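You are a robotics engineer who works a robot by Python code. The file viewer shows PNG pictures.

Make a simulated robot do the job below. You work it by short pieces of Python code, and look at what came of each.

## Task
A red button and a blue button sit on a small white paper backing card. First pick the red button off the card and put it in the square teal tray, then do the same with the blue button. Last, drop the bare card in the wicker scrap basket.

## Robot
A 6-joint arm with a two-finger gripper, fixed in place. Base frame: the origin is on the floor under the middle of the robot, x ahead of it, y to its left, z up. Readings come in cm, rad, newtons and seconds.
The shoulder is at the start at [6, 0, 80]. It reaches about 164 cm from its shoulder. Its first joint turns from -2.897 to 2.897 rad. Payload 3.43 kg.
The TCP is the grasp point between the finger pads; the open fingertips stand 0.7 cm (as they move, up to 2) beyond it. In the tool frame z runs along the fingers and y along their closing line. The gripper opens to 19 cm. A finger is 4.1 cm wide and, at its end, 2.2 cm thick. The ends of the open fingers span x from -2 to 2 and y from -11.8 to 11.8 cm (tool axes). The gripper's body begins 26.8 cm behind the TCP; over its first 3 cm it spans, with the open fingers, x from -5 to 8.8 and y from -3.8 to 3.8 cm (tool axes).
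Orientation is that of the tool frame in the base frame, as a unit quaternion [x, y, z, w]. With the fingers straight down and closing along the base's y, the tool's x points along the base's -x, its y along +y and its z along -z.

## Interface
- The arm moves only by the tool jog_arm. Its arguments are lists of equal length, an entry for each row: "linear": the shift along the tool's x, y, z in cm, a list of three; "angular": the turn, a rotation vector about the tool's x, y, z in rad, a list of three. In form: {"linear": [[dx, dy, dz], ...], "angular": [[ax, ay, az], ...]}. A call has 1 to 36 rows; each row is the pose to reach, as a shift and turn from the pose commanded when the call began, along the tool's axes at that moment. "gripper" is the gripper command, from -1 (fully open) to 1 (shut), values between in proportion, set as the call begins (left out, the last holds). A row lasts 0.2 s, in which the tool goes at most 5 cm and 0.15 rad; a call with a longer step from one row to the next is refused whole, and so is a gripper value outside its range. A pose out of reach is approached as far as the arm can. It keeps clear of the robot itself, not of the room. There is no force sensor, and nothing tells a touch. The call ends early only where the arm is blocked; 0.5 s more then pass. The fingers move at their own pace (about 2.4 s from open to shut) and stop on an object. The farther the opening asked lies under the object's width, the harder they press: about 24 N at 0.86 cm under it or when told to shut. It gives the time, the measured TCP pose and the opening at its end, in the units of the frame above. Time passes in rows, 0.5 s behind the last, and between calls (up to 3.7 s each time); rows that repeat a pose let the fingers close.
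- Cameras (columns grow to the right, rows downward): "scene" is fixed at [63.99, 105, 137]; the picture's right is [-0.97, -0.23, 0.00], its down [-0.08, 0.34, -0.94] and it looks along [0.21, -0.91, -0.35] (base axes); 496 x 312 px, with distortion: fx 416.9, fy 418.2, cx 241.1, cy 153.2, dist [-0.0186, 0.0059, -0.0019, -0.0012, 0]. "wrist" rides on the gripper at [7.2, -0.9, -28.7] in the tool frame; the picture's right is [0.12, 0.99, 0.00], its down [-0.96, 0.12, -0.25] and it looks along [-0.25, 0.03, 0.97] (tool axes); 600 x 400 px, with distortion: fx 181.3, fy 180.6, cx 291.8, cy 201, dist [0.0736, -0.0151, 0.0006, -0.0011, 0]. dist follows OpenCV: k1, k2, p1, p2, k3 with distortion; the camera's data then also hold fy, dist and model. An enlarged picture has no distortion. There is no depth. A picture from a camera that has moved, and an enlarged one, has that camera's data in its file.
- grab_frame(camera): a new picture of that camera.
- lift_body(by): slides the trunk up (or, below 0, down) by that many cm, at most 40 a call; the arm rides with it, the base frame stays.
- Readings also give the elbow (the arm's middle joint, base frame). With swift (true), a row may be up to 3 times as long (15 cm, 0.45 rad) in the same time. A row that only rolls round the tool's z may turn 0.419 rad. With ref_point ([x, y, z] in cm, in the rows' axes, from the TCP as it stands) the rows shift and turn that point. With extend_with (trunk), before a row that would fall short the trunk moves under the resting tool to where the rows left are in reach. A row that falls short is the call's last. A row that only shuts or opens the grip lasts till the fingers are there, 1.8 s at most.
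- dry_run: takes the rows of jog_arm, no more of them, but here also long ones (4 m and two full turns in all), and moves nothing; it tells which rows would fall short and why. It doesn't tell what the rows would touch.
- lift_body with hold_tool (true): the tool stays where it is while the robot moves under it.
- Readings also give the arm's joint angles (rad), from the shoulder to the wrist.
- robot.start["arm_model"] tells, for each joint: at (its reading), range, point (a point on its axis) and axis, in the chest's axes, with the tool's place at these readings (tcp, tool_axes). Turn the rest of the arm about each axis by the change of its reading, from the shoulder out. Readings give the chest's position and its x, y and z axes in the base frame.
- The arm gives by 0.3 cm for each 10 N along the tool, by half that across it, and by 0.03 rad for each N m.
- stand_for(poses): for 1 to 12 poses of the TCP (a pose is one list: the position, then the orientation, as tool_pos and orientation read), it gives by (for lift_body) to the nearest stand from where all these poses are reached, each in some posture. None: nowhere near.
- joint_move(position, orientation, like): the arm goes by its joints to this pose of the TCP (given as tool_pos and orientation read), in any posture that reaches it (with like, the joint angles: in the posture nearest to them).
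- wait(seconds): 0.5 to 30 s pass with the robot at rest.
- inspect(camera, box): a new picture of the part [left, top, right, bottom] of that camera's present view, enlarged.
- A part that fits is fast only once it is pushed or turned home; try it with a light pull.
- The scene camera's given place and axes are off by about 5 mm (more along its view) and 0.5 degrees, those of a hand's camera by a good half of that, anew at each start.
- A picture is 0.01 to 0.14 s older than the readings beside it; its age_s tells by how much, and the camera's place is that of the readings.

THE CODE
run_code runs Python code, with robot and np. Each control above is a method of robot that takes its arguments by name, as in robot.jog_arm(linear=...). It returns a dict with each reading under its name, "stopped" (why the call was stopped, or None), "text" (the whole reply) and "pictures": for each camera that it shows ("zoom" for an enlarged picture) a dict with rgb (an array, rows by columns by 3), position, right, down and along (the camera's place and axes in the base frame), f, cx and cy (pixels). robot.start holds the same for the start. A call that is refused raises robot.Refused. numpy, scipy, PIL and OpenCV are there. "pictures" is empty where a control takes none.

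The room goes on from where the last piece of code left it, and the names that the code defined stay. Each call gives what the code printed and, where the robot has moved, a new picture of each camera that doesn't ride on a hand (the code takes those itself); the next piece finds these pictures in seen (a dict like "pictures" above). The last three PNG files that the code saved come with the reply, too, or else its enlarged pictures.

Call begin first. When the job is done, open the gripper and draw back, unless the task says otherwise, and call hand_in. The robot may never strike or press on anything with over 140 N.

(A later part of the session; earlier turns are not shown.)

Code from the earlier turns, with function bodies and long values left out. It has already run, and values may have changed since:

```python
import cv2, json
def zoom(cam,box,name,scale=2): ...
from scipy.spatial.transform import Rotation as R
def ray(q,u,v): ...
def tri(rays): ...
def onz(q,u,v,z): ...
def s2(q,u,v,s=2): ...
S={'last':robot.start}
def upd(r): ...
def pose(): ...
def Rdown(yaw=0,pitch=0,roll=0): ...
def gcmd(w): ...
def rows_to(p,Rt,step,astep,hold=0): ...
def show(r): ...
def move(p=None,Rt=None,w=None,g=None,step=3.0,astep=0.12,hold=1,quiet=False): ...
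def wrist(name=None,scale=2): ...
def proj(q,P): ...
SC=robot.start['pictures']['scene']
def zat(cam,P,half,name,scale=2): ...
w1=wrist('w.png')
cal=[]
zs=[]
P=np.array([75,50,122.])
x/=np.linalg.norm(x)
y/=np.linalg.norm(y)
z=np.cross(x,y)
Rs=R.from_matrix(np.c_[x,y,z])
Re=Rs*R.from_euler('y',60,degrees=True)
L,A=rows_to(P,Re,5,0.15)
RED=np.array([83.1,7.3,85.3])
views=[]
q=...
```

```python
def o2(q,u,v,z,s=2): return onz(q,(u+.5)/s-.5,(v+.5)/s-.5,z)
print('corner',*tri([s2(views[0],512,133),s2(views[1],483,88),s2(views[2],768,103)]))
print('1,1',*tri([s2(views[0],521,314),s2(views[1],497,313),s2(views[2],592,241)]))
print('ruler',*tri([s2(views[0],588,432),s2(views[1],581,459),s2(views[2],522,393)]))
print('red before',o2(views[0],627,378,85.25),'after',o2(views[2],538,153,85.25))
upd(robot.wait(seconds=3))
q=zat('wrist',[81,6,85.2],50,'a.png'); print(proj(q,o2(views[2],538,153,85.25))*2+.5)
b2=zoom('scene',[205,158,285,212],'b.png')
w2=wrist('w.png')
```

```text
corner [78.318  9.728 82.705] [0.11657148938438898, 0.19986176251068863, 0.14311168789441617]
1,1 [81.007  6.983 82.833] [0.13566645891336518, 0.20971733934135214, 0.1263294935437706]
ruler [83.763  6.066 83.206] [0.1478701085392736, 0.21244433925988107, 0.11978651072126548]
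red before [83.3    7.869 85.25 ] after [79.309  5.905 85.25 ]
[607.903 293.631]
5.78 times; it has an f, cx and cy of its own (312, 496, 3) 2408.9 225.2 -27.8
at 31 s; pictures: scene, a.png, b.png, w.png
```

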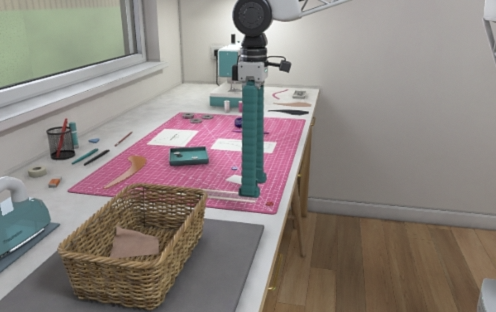

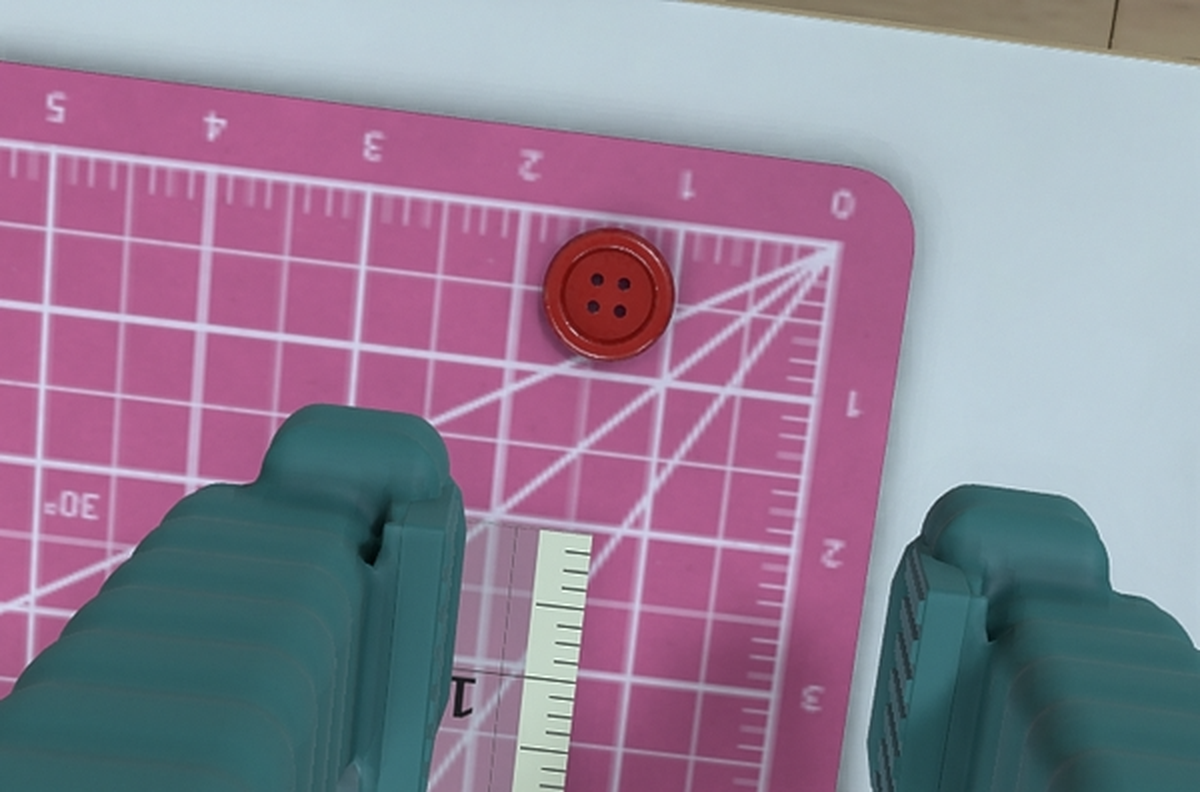

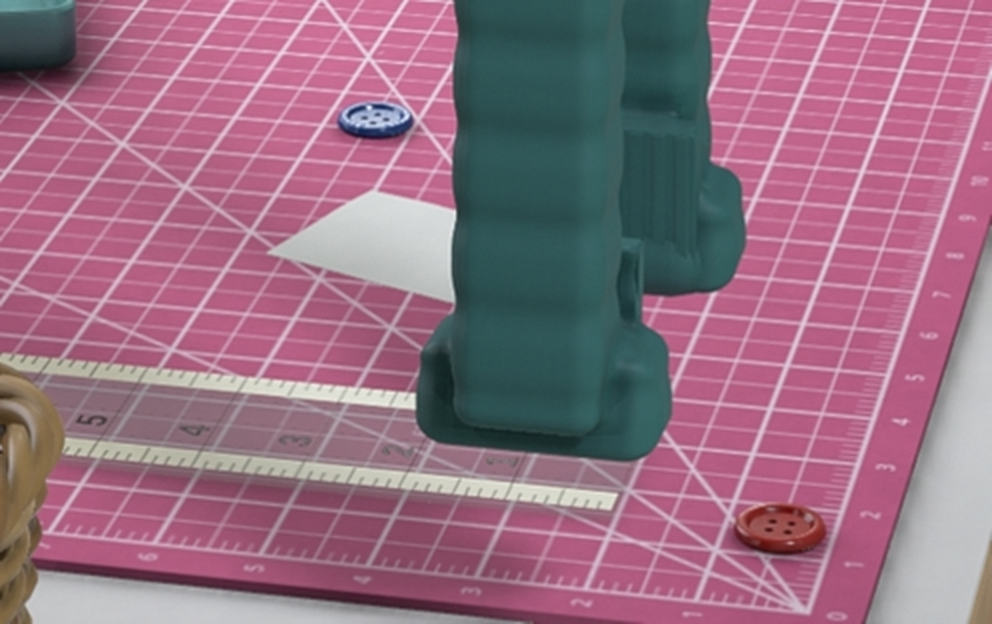

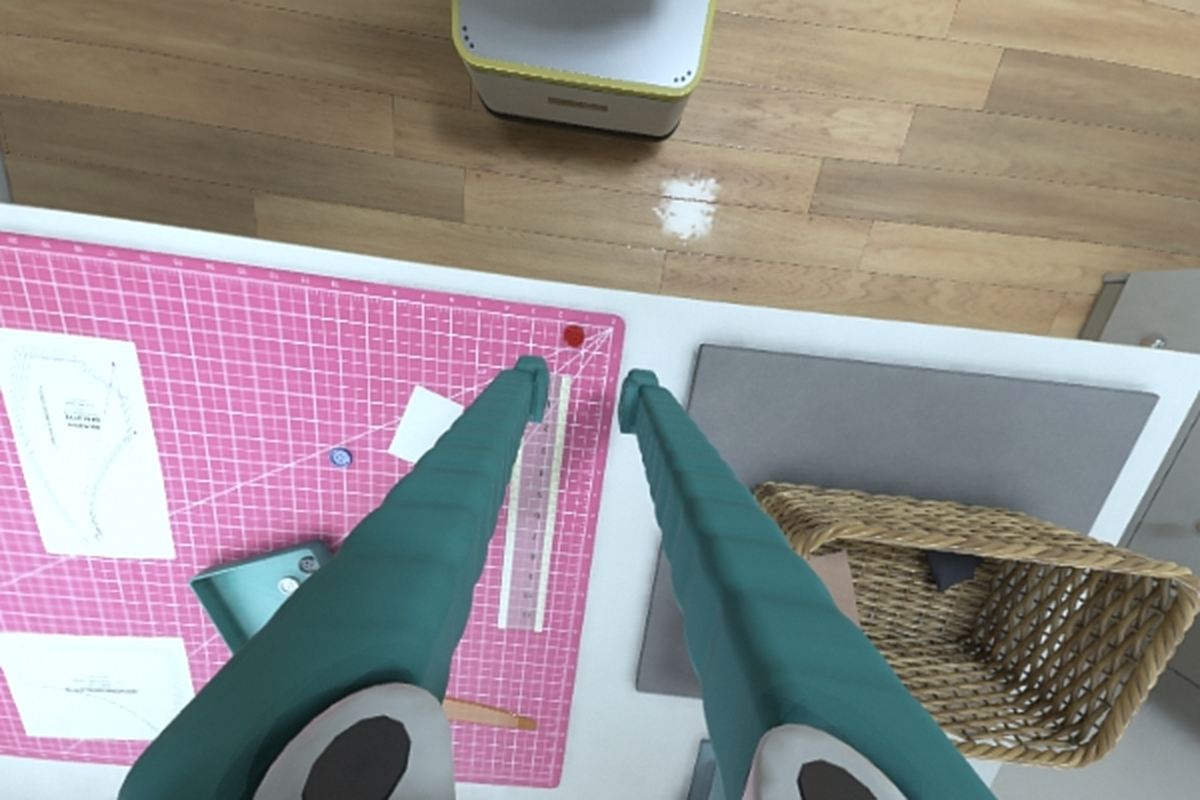

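```python
def find_red(q):
    im=q['rgb'].astype(float); r_,g_,b_=im[...,0],im[...,1],im[...,2]
    m=((r_>1.9*g_)&(r_>1.9*b_)&(r_>50)).astype(np.uint8)
    m=cv2.morphologyEx(m,cv2.MORPH_CLOSE,np.ones((5,5),np.uint8))
    cs,_=cv2.findContours(m,cv2.RETR_EXTERNAL,cv2.CHAIN_APPROX_NONE)
    if not cs: return None
    c=max(cs,key=cv2.contourArea)
    if len(c)<20: return None
    h=cv2.convexHull(c); M=cv2.moments(h); e=cv2.fitEllipse(c)
    return np.array([M['m10']/M['m00'],M['m01']/M['m00']]),e[1]
RED=np.array([79.3,5.9,85.2])
obs=[]
for p,yaw in [([84,7.3,92],0),([95,6,100],0),([92,-6,100],0),([92,14,104],0),([79.3,-6,98],-90),([79.3,5.9,94],-90),([79.3,5.9,104],-90),([79.3,5.9,94],-45),([79.3,5.9,104],0),([79.3,5.9,94],45),([79.3,5.9,94],90),([79.3,5.9,94],0)]:
    move(p,Rdown(yaw),w=8,hold=4,quiet=True)
    q=zat('wrist',RED,50,None); fr=find_red(q)
    print(p,yaw,fr,proj(q,RED), onz(q,*fr[0],85.2) if fr else None)
    if fr: obs.append((q,fr[0]))
```

```text
[84, 7.3, 92] 0 (array([298.873, 202.161]), (65.34105682373047, 66.08265686035156)) [298.269 197.298] [79.449  5.938 85.2  ]
[95, 6, 100] 0 (array([303.712, 195.666]), (57.45463943481445, 62.66743087768555)) [300.451 194.455] [79.324  6.022 85.2  ]
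[92, -6, 100] 0 (array([300.74 , 198.654]), (54.453392028808594, 58.148685455322266)) [302.303 194.139] [79.466  5.872 85.2  ]
[92, 14, 104] 0 (array([301.968, 194.207]), (51.02175521850586, 55.32146072387695)) [300.925 194.726] [79.275  5.941 85.2  ]
[79.3, -6, 98] -90 (array([310.9  , 180.696]), (58.36895751953125, 63.08454513549805)) [299.895 194.445] [79.625  6.404 85.2  ]
[79.3, 5.9, 94] -90 (array([312.774, 191.529]), (57.72880172729492, 58.54800033569336)) [298.907 199.143] [79.753  6.229 85.2  ]
[79.3, 5.9, 104] -90 (array([311.164, 188.656]), (46.347679138183594, 47.2975959777832)) [299.43  197.338] [79.769  6.339 85.2  ]
[79.3, 5.9, 94] -45 (array([306.946, 199.278]), (56.4896240234375, 58.804603576660156)) [300.772 195.61 ] [79.54   5.989 85.2  ]
[79.3, 5.9, 104] 0 (array([300.054, 195.728]), (46.06853485107422, 47.06778335571289)) [297.73  196.789] [79.245  5.995 85.2  ]
[79.3, 5.9, 94] 45 (array([289.176, 191.662]), (57.43897247314453, 58.28660202026367)) [299.32  195.743] [79.492  5.559 85.2  ]
[79.3, 5.9, 94] 90 (array([288.729, 184.568]), (58.858707427978516, 59.265010833740234)) [298.661 197.129] [79.702  5.499 85.2  ]
[79.3, 5.9, 94] 0 (array([299.279, 197.196]), (56.76619338989258, 58.65804672241211)) [298.309 195.909] [79.34  5.94 85.2 ]
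at 59 s; pictures: scene, 077_zoom.png, 080_zoom.png, 083_zoom.png
```

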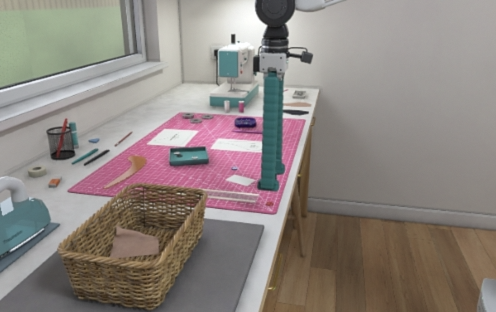

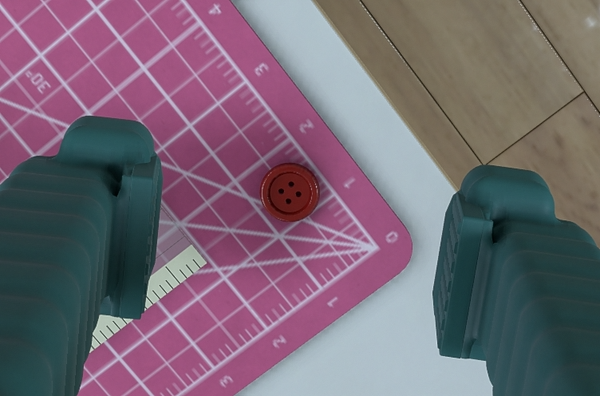

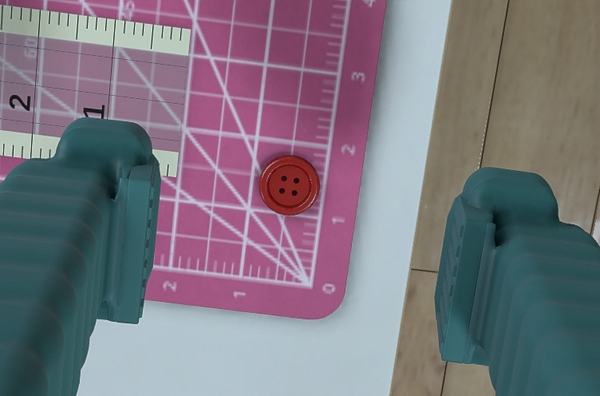

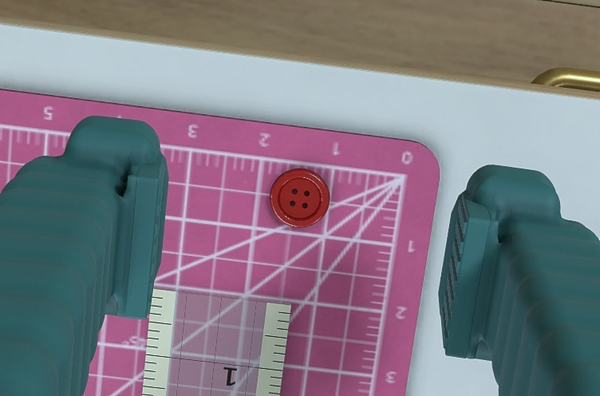

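```python
from scipy.optimize import least_squares
def corr(q,d):
    q=dict(q); M=np.c_[q['right'],q['down'],q['along']]
    q['position']=np.array(q['position'])+M@d[:3]
    M=M@R.from_rotvec(d[3:6]).as_matrix()
    q['right'],q['down'],q['along']=M.T
    return q
def res(x):
    out=[]
    for q,uv in obs: out+=list((proj(corr(q,x[:6]),x[6:9])-uv)/2.5)
    return np.r_[out,x[:3]/0.3,x[3:6]/0.005]
s=least_squares(res,np.r_[np.zeros(6),RED]); print(s.x,res(s.x)*2.5)
print(np.sqrt(np.diag(np.linalg.inv(s.jac.T@s.jac))))
DW=s.x[:6]; RED=s.x[6:9]
move([RED[0],RED[1],89],Rdown(0),w=3.2,hold=5)
q=zat('wrist',RED,50,'a.png'); q=corr(q,DW); fr=find_red(q); print(fr,onz(q,*fr[0],RED[2]))
print([proj(q,pose()[0]+pose()[1].apply([0,y,1]))*2+.5 for y in(-1.6,0,1.6)])
q=zat('scene',RED+[0,0,2],42,'b.png')
```

```text
[-0.011  0.148  0.036 -0.005 -0.001 -0.002 79.734  5.907 85.188] [-0.66  -2.032 -2.501  0.247  2.05  -2.391 -0.387  0.875  3.054  4.169
 -0.659 -1.088 -0.844  0.411  2.551 -4.278 -2.31   1.508  1.731  1.678
 -1.322  1.153 -1.212  0.68  -0.089  1.234  0.299 -2.634 -0.268 -1.12 ]
[0.142 0.164 0.293 0.004 0.003 0.003 0.034 0.035 0.337]
t 60.3 pos [79.78, 5.99, 89.07] q [-0.001, 1.0, 0.001, -0.001] w 3.15 stop None | cmd [79.734  5.907 89.   ]
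(array([297.644, 188.315]), (64.63467407226562, 66.6397933959961)) [79.809  5.869 85.188]
[array([491.248, 406.026]), array([603.55 , 419.237]), array([715.51 , 432.408])]
at 60 s; pictures: scene, a.png, b.png
```

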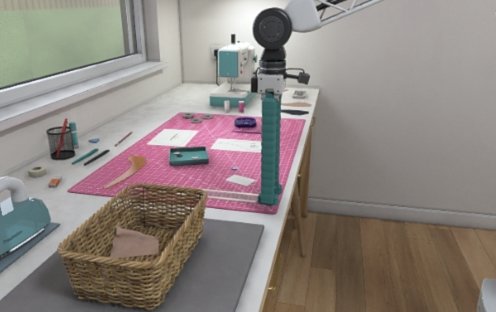

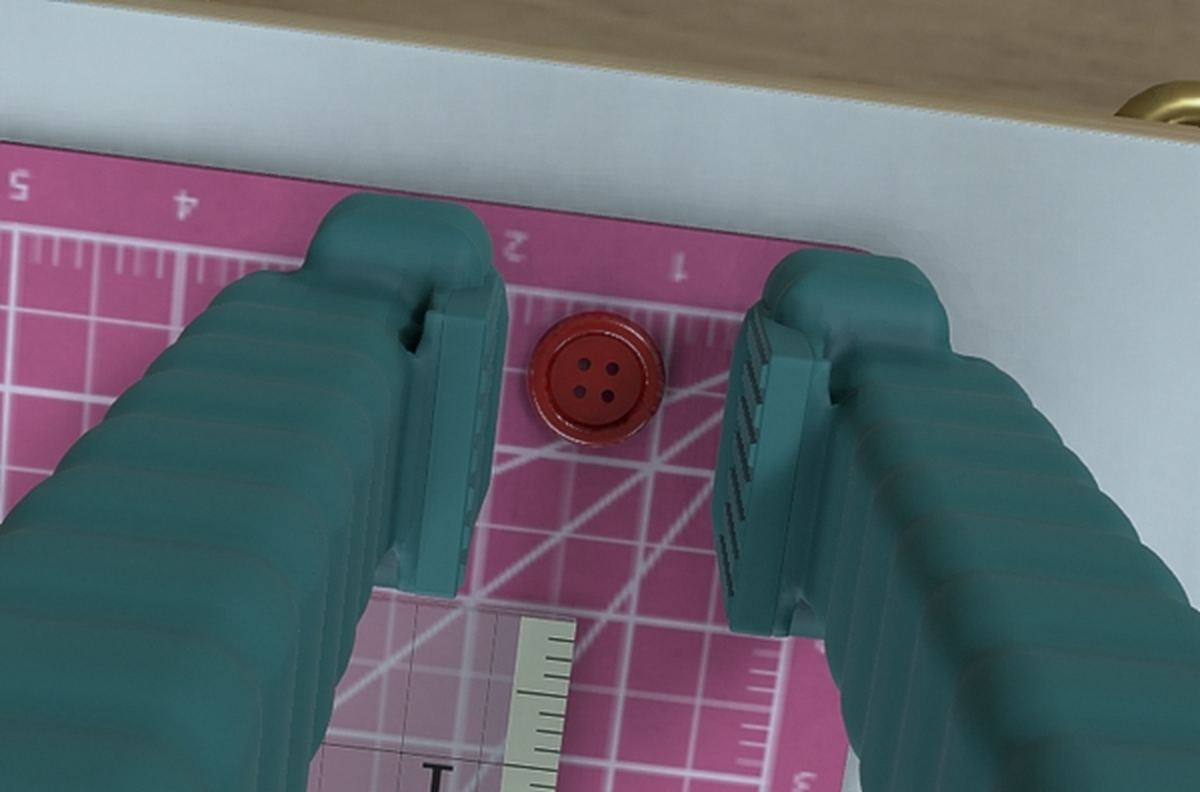

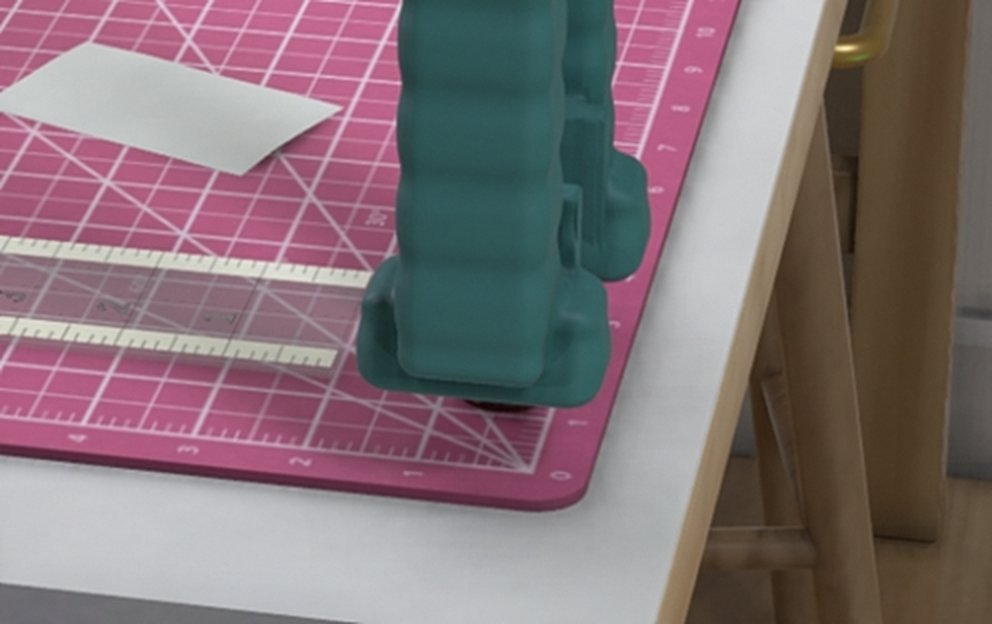

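```python
move([RED[0],RED[1],90],Rdown(-70),w=2.8,hold=3)
move([RED[0],RED[1],88.2],hold=4)
q=corr(zat('wrist',RED,50,None),DW); fr=find_red(q); print(fr,onz(q,*fr[0],RED[2]))
for z in [87.8,87.5,87.3,87.1,86.9,86.7]:
    r=move([RED[0],RED[1],z],hold=3)
    if r['tool_pos'][2]-z>0.22: break
q=corr(zat('wrist',RED,50,'a.png'),DW); fr=find_red(q); print(fr,onz(q,*fr[0],RED[2]))
q=zat('scene',RED+[0,0,1],42,'b.png')
```

```text
t 63.2 pos [79.81, 5.91, 90.11] q [0.573, 0.82, -0.001, -0.001] w 2.75 stop None | cmd [79.734  5.907 90.   ]
t 64.3 pos [79.6, 5.98, 88.28] q [0.573, 0.82, -0.001, -0.001] w 2.75 stop None | cmd [79.734  5.907 88.2  ]
(array([299.069, 185.908]), (66.0860824584961, 67.66516876220703)) [79.621  5.879 85.188]
t 65.2 pos [79.87, 6.02, 87.87] q [0.573, 0.82, -0.001, -0.001] w 2.75 stop None | cmd [79.734  5.907 87.8  ]
t 66.1 pos [79.74, 6.02, 87.55] q [0.573, 0.82, -0.001, -0.001] w 2.75 stop None | cmd [79.734  5.907 87.5  ]
t 67.0 pos [79.87, 5.82, 87.35] q [0.573, 0.82, -0.001, -0.001] w 2.75 stop None | cmd [79.734  5.907 87.3  ]
t 67.9 pos [79.87, 5.82, 87.34] q [0.573, 0.82, 0.0, 0.0] w 2.75 stop None | cmd [79.734  5.907 87.1  ]
(array([302.398, 189.579]), (67.92312622070312, 69.455810546875)) [79.796  5.891 85.188]
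at 68 s; pictures: scene, a.png, b.png
```

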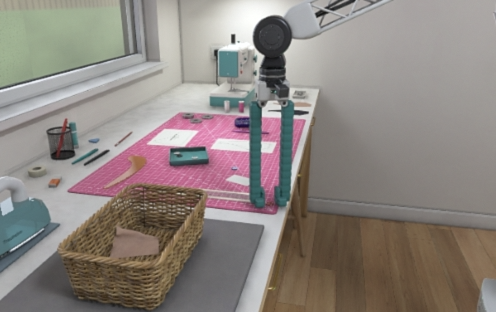

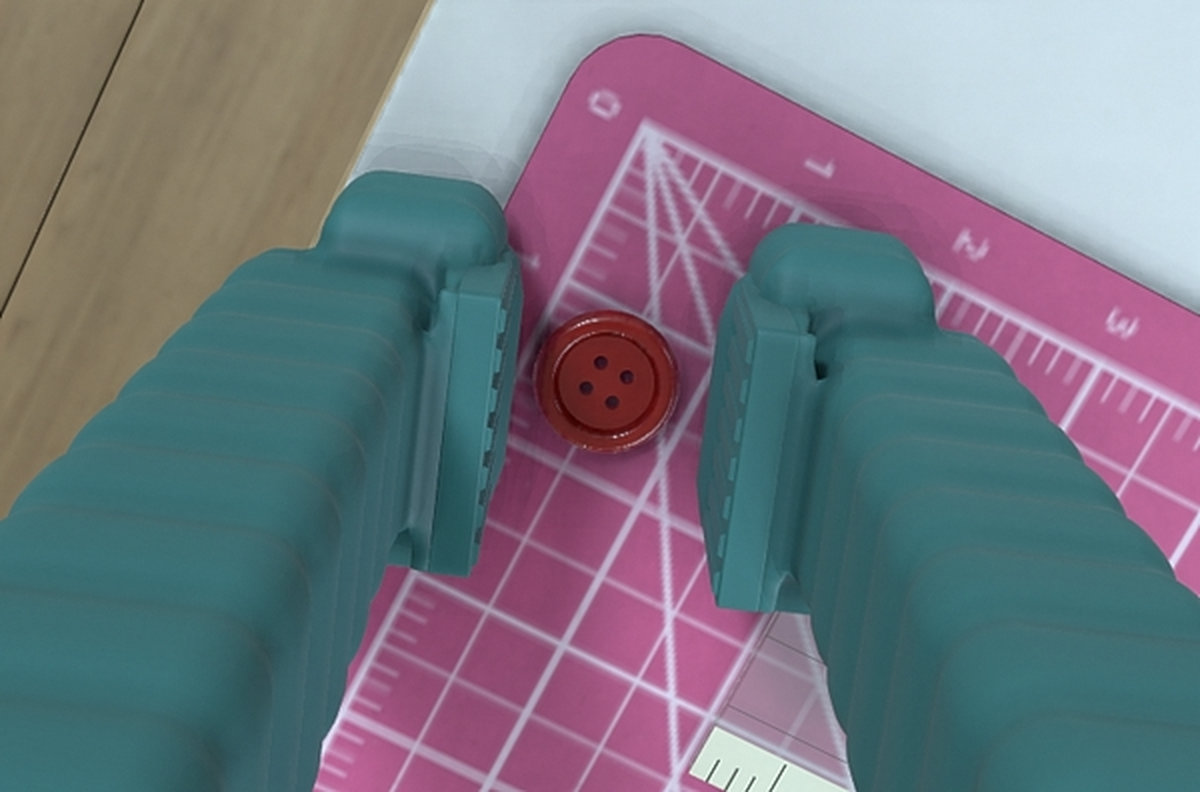

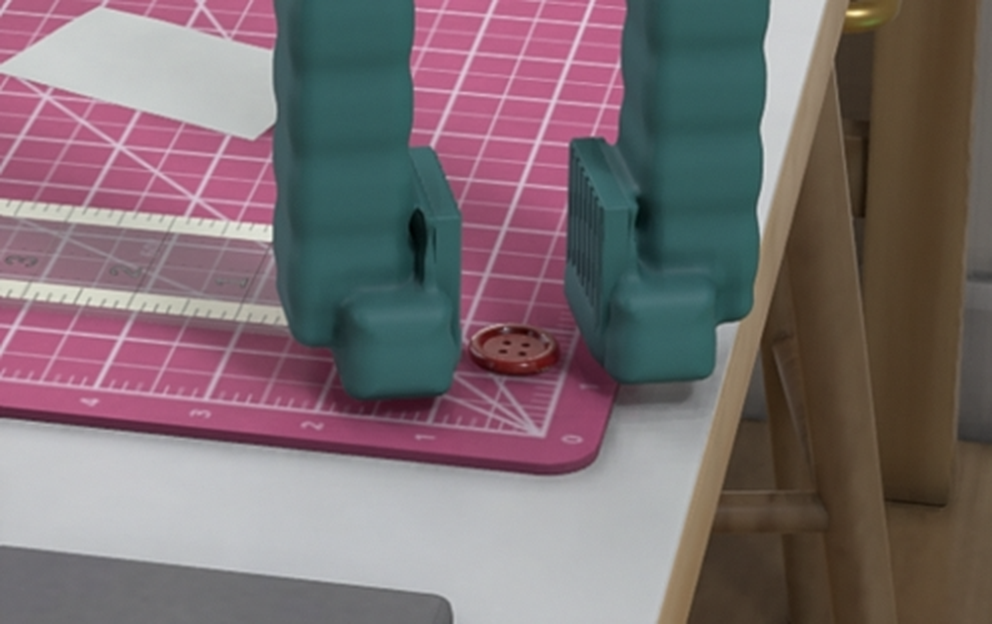

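```python
move([RED[0],RED[1],87.22],hold=2)
for w in [2.2,1.8,1.45,1.1]:
    r=move(w=w,hold=4)
q=corr(zat('wrist',RED,50,'a.png'),DW)
q=zat('scene',RED+[0,0,1],42,'b.png')
```

```text
t 68.6 pos [79.87, 5.82, 87.34] q [0.573, 0.82, 0.0, 0.0] w 2.75 stop None | cmd [79.734  5.907 87.22 ]
t 70.2 pos [79.87, 5.82, 87.34] q [0.572, 0.82, 0.0, 0.002] w 2.21 stop None | cmd [79.734  5.907 87.22 ]
t 72.0 pos [79.82, 5.99, 87.36] q [0.572, 0.82, 0.0, 0.002] w 1.8 stop None | cmd [79.734  5.907 87.22 ]
t 73.6 pos [79.81, 5.99, 87.37] q [0.572, 0.82, -0.001, 0.001] w 1.37 stop None | cmd [79.734  5.907 87.22 ]
t 75.2 pos [79.69, 5.87, 87.45] q [0.572, 0.82, 0.0, 0.002] w 1.16 stop None | cmd [79.734  5.907 87.22 ]
at 75 s; pictures: scene, a.png, b.png
```

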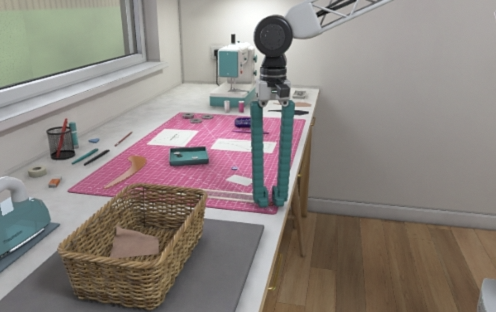

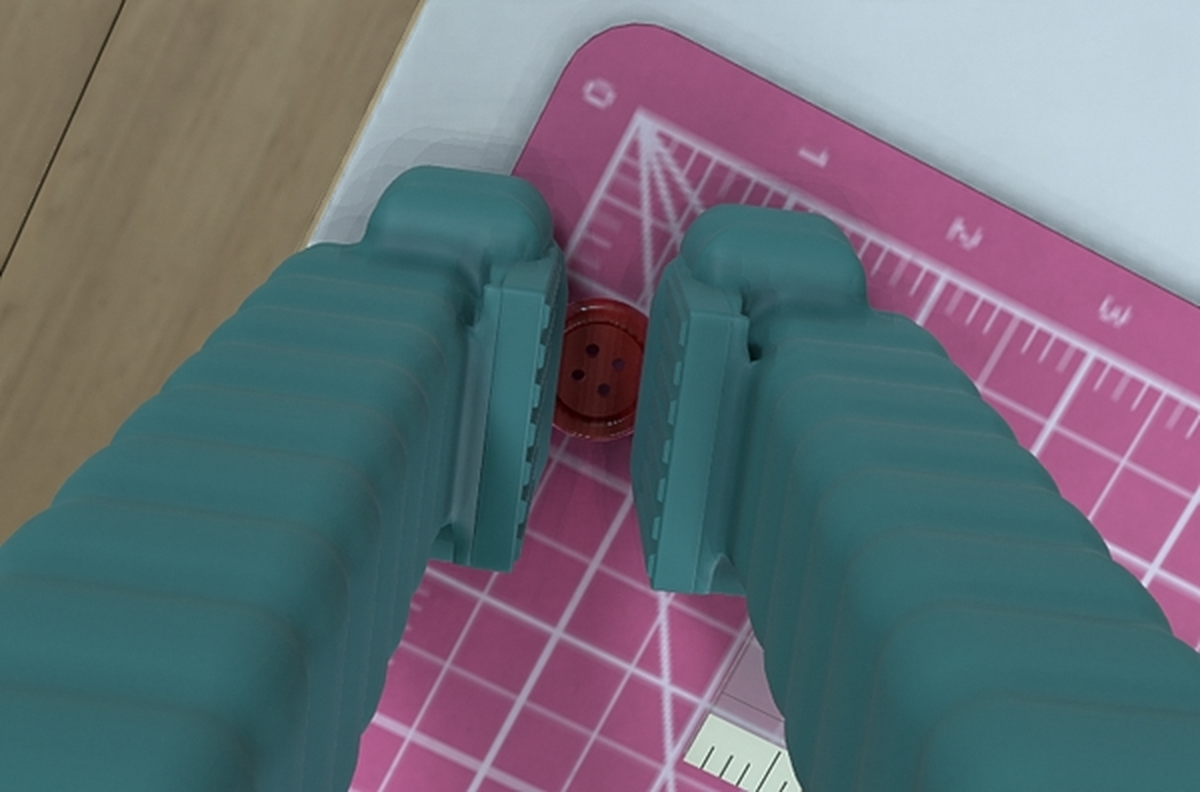

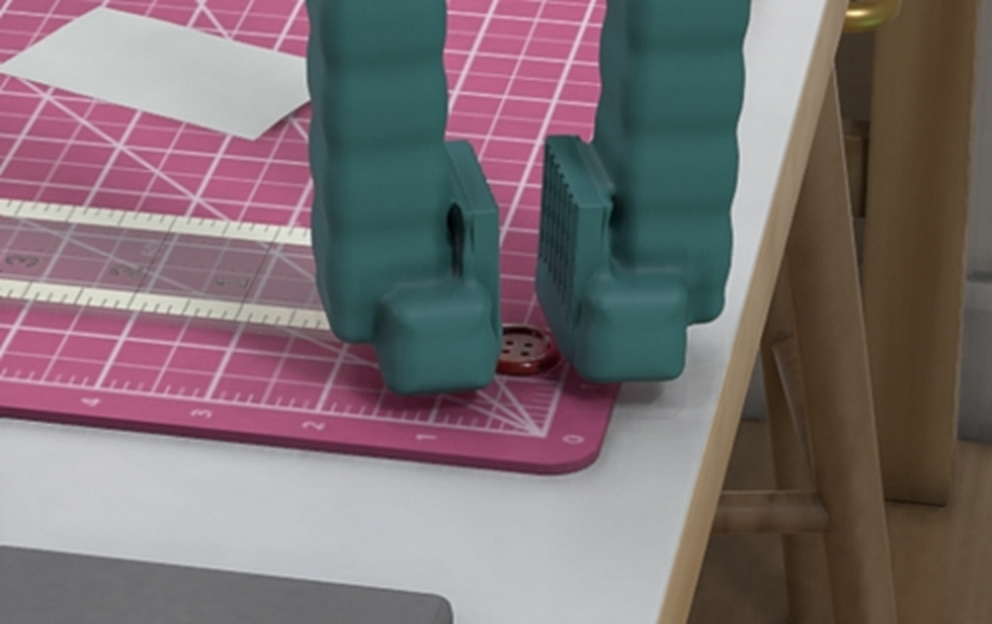

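```python
move([RED[0],RED[1],88.7],step=0.25,hold=3)
q=corr(zat('wrist',RED,50,'a.png'),DW)
q=zat('scene',RED+[0,0,1],42,'b.png')
```

```text
t 77.1 pos [79.72, 6.0, 88.64] q [0.572, 0.82, -0.001, 0.001] w 1.11 stop None | cmd [79.734  5.907 88.7  ]
at 77 s; pictures: scene, a.png, b.png
```

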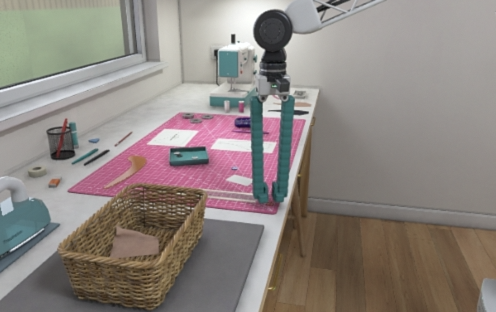

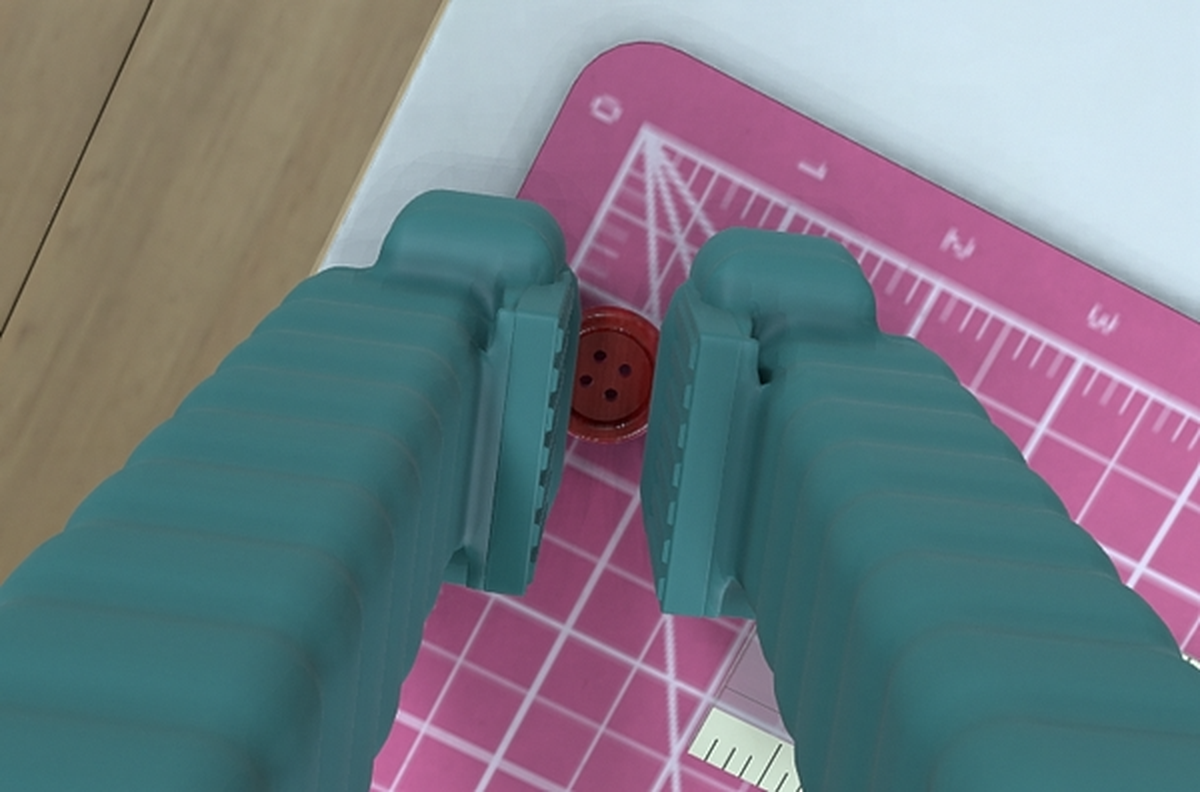

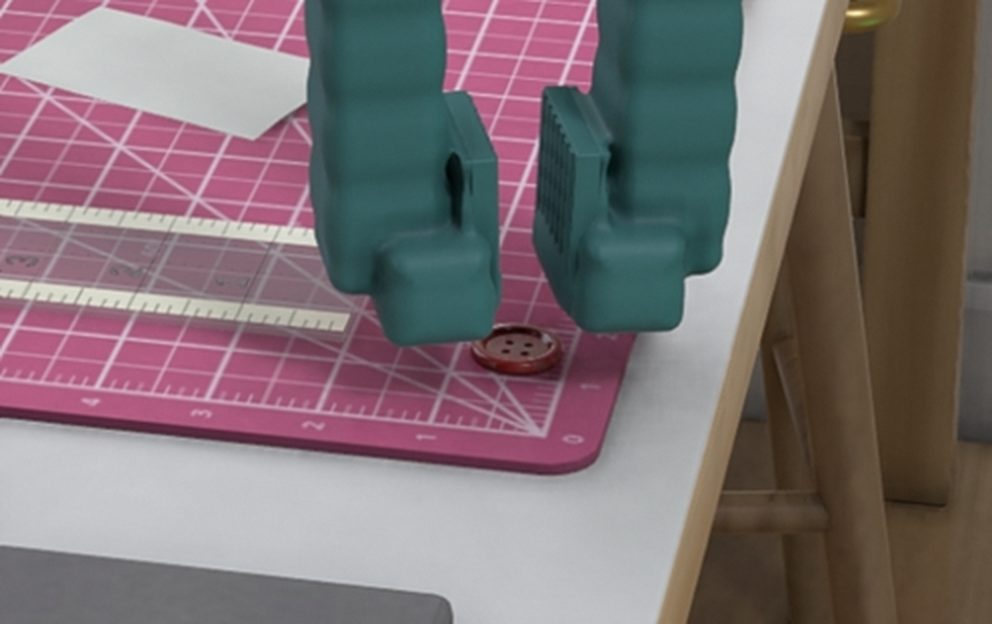

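```python
def Rtilt(yaw,phi): return Rdown(yaw)*R.from_euler('y',phi,degrees=True)
Rt=Rtilt(-90,65); print(Rt.as_matrix())
move([RED[0],RED[1],94],w=2.4,hold=0)
L,A=rows_to([RED[0],RED[1],92],Rt,3,0.12); print(robot.dry_run(linear=L,angular=A)['text'])
r=move([RED[0],RED[1]-0.3,91],Rt,hold=4); print(r['text'])
q=corr(zat('wrist',RED,50,'a.png'),DW); fr=find_red(q); print(fr,onz(q,*fr[0],85.55))
q=zat('scene',RED+[0,0,3],42,'b.png')
```

```text
[[-0.     1.    -0.   ]
 [ 0.423  0.     0.906]
 [ 0.906  0.    -0.423]]
t 78.1 pos [79.88, 5.96, 94.12] q [0.572, 0.82, 0.0, 0.002] w 2.41 stop None | cmd [79.734  5.907 94.   ]
every row is in reach
t 81.0 pos [79.84, 5.58, 90.98] q [0.595, 0.596, 0.381, -0.381] w 2.41 stop None | cmd [79.734  5.607 91.   ]
clock: 81.0
tool_pos: [79.84, 5.58, 90.98]
orientation: [0.595, 0.596, 0.381, -0.381]
gripper_width: 2.41
joint angles: [0.408, 0.518, 0.0, 1.785, 0.984, 1.557, 0.75]
elbow: [41.95, -15.49, 138.99]
joints allow a turn about the tool's z of: [2.269, -3.665]
trunk travel left (down, up): [-17.5, 6.5]
chest position: [0.03, 0.09, 80.05]
chest axes: [[1.0, 0.0, -0.0001], [0.0, 1.0, 0.0001], [0.0001, -0.0001, 1.0]]
(array([299.26 , 179.834]), (52.91726303100586, 67.42266845703125)) [79.645  5.91  85.55 ]
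at 81 s; pictures: scene, a.png, b.png
```

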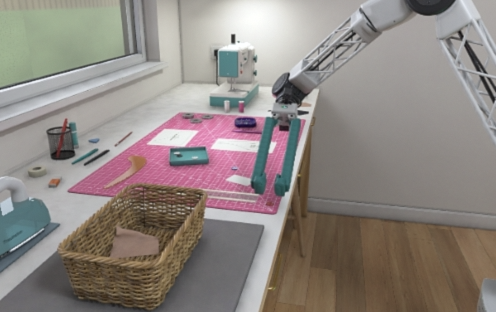

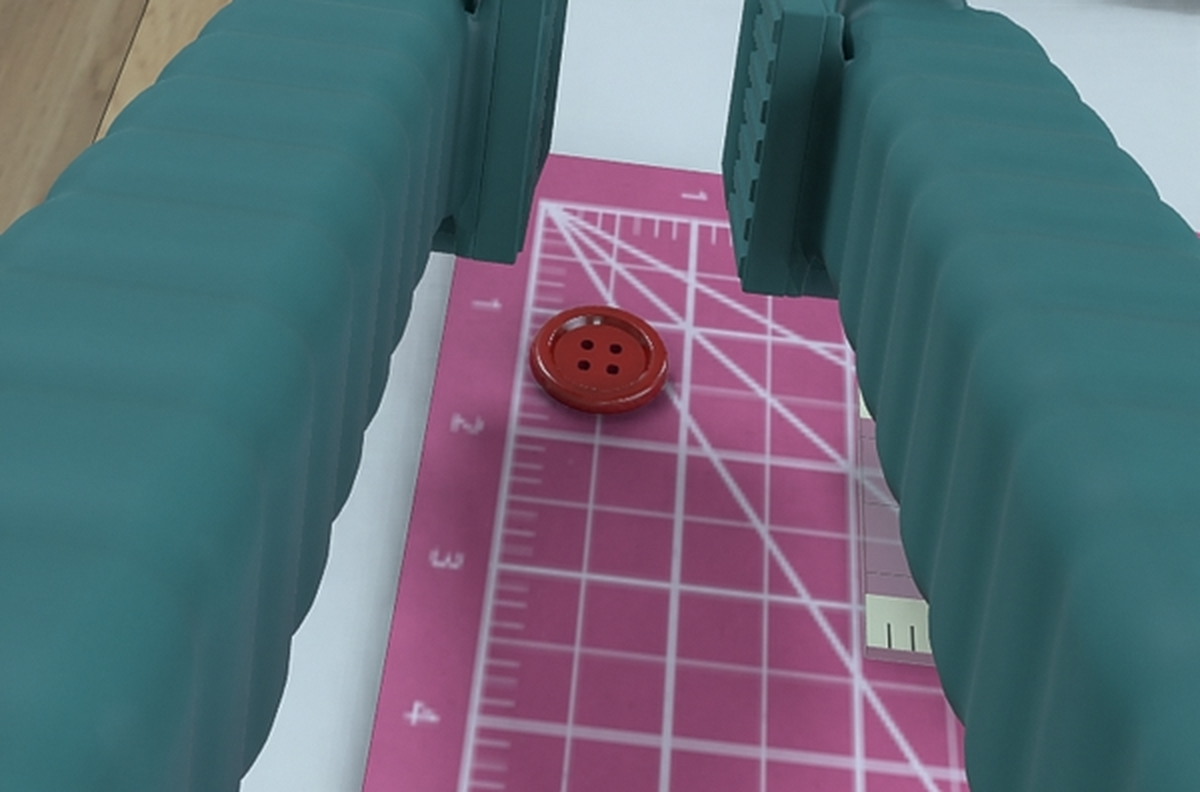

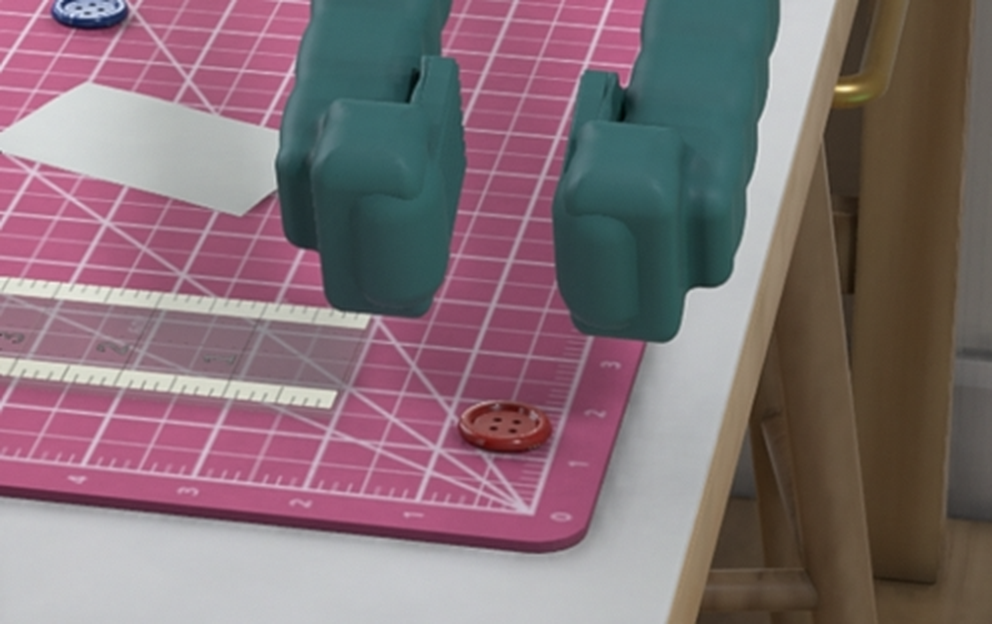

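```python
RED=np.array([79.65,5.91,85.55])
def probe(xy,zs,thr=0.2):
    for z in zs:
        r=move([xy[0],xy[1],z],hold=3)
        if r['tool_pos'][2]-z>thr: break
    return r
move([RED[0]-0.05,RED[1]-0.45,88.6],hold=3)
probe([RED[0]-0.05,RED[1]-0.45],[88.2,88.0,87.8,87.6,87.4,87.2])
q=corr(zat('wrist',RED,50,'a.png'),DW); fr=find_red(q); print(fr,onz(q,*fr[0],85.55))
q=zat('scene',RED+[0,0,1],42,'b.png')
```

```text
t 82.1 pos [79.62, 5.55, 88.53] q [0.595, 0.596, 0.381, -0.381] w 2.41 stop None | cmd [79.6   5.46 88.6 ]
t 83.0 pos [79.57, 5.65, 88.19] q [0.595, 0.596, 0.381, -0.381] w 2.41 stop None | cmd [79.6   5.46 88.2 ]
t 83.9 pos [79.83, 5.68, 87.91] q [0.595, 0.597, 0.381, -0.381] w 2.41 stop None | cmd [79.6   5.46 88.  ]
t 84.8 pos [79.82, 5.67, 87.88] q [0.596, 0.596, 0.38, -0.38] w 2.41 stop None | cmd [79.6   5.46 87.8 ]
t 85.7 pos [79.82, 5.67, 87.86] q [0.595, 0.596, 0.381, -0.381] w 2.41 stop None | cmd [79.6   5.46 87.6 ]
(array([297.631, 192.772]), (50.95784378051758, 67.7264175415039)) [79.574  5.662 85.55 ]
at 86 s; pictures: scene, a.png, b.png
```

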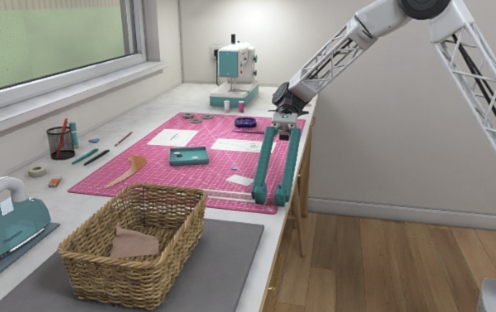

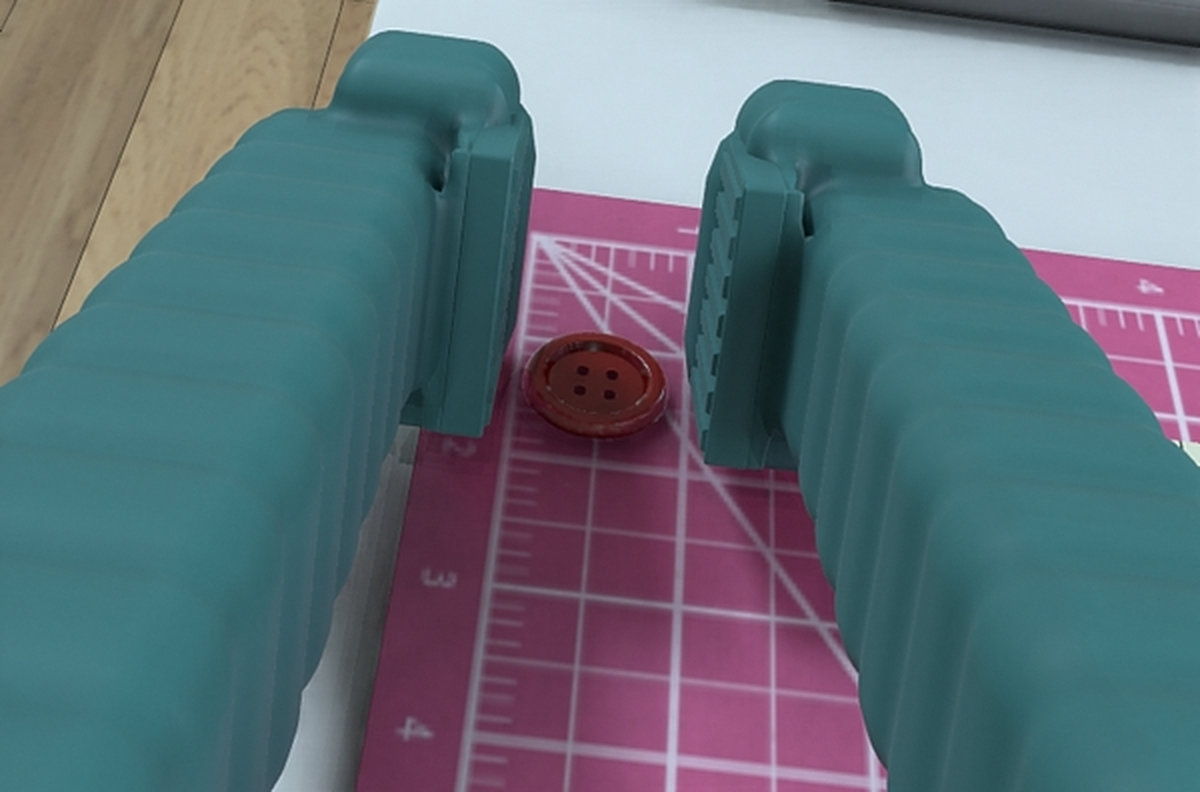

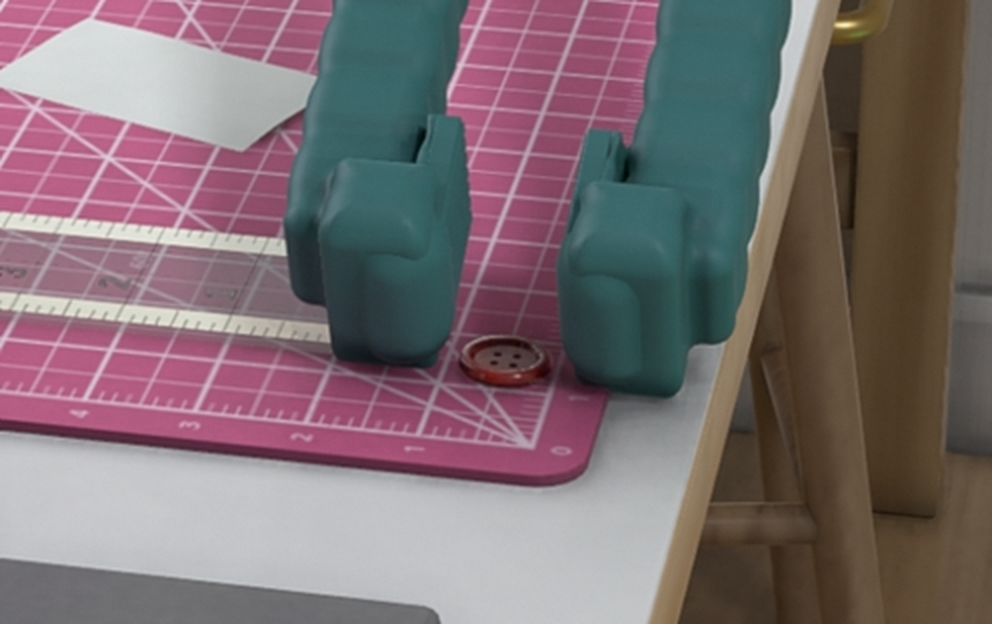

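```python
def intool(q,uv,z):
    p,Rr=q['tp']; P=onz(q,*uv,z); return P-p, Rr.inv().apply(P-p)
move([RED[0]-0.05,RED[1]-0.45,88.3],hold=1)
move([RED[0]-0.1,RED[1]-0.7,88.3],hold=2)
r=move([RED[0]-0.1,RED[1]-0.7,87.8],hold=3)
q=corr(zat('wrist',RED,50,'a.png'),DW); fr=find_red(q); print(fr,intool(q,fr[0],85.55))
for w in [1.9,1.55,1.2]:
    r=move(w=w,hold=4)
q=corr(zat('wrist',RED,50,'c.png'),DW)
q=zat('scene',RED+[0,0,1],42,'b.png')
```

```text
t 86.3 pos [79.85, 5.5, 88.26] q [0.596, 0.597, 0.38, -0.38] w 2.41 stop None | cmd [79.6   5.46 88.3 ]
t 87.3 pos [79.75, 5.27, 88.08] q [0.595, 0.597, 0.38, -0.381] w 2.41 stop None | cmd [79.55  5.21 88.3 ]
t 88.2 pos [79.74, 5.39, 87.8] q [0.596, 0.596, 0.381, -0.381] w 2.36 stop None | cmd [79.55  5.21 87.8 ]
(array([297.669, 195.426]), (51.06020736694336, 68.97791290283203)) (array([-0.102,  0.149, -2.25 ]), array([-1.98 , -0.102,  1.079]))
t 89.8 pos [79.77, 5.36, 87.8] q [0.595, 0.595, 0.382, -0.382] w 1.89 stop None | cmd [79.55  5.21 87.8 ]
t 91.4 pos [79.72, 5.37, 87.8] q [0.594, 0.596, 0.382, -0.382] w 1.55 stop None | cmd [79.55  5.21 87.8 ]
t 92.8 pos [79.69, 5.37, 87.81] q [0.596, 0.596, 0.38, -0.38] w 1.3 stop None | cmd [79.55  5.21 87.8 ]
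at 93 s; pictures: scene, a.png, c.png, b.png
```

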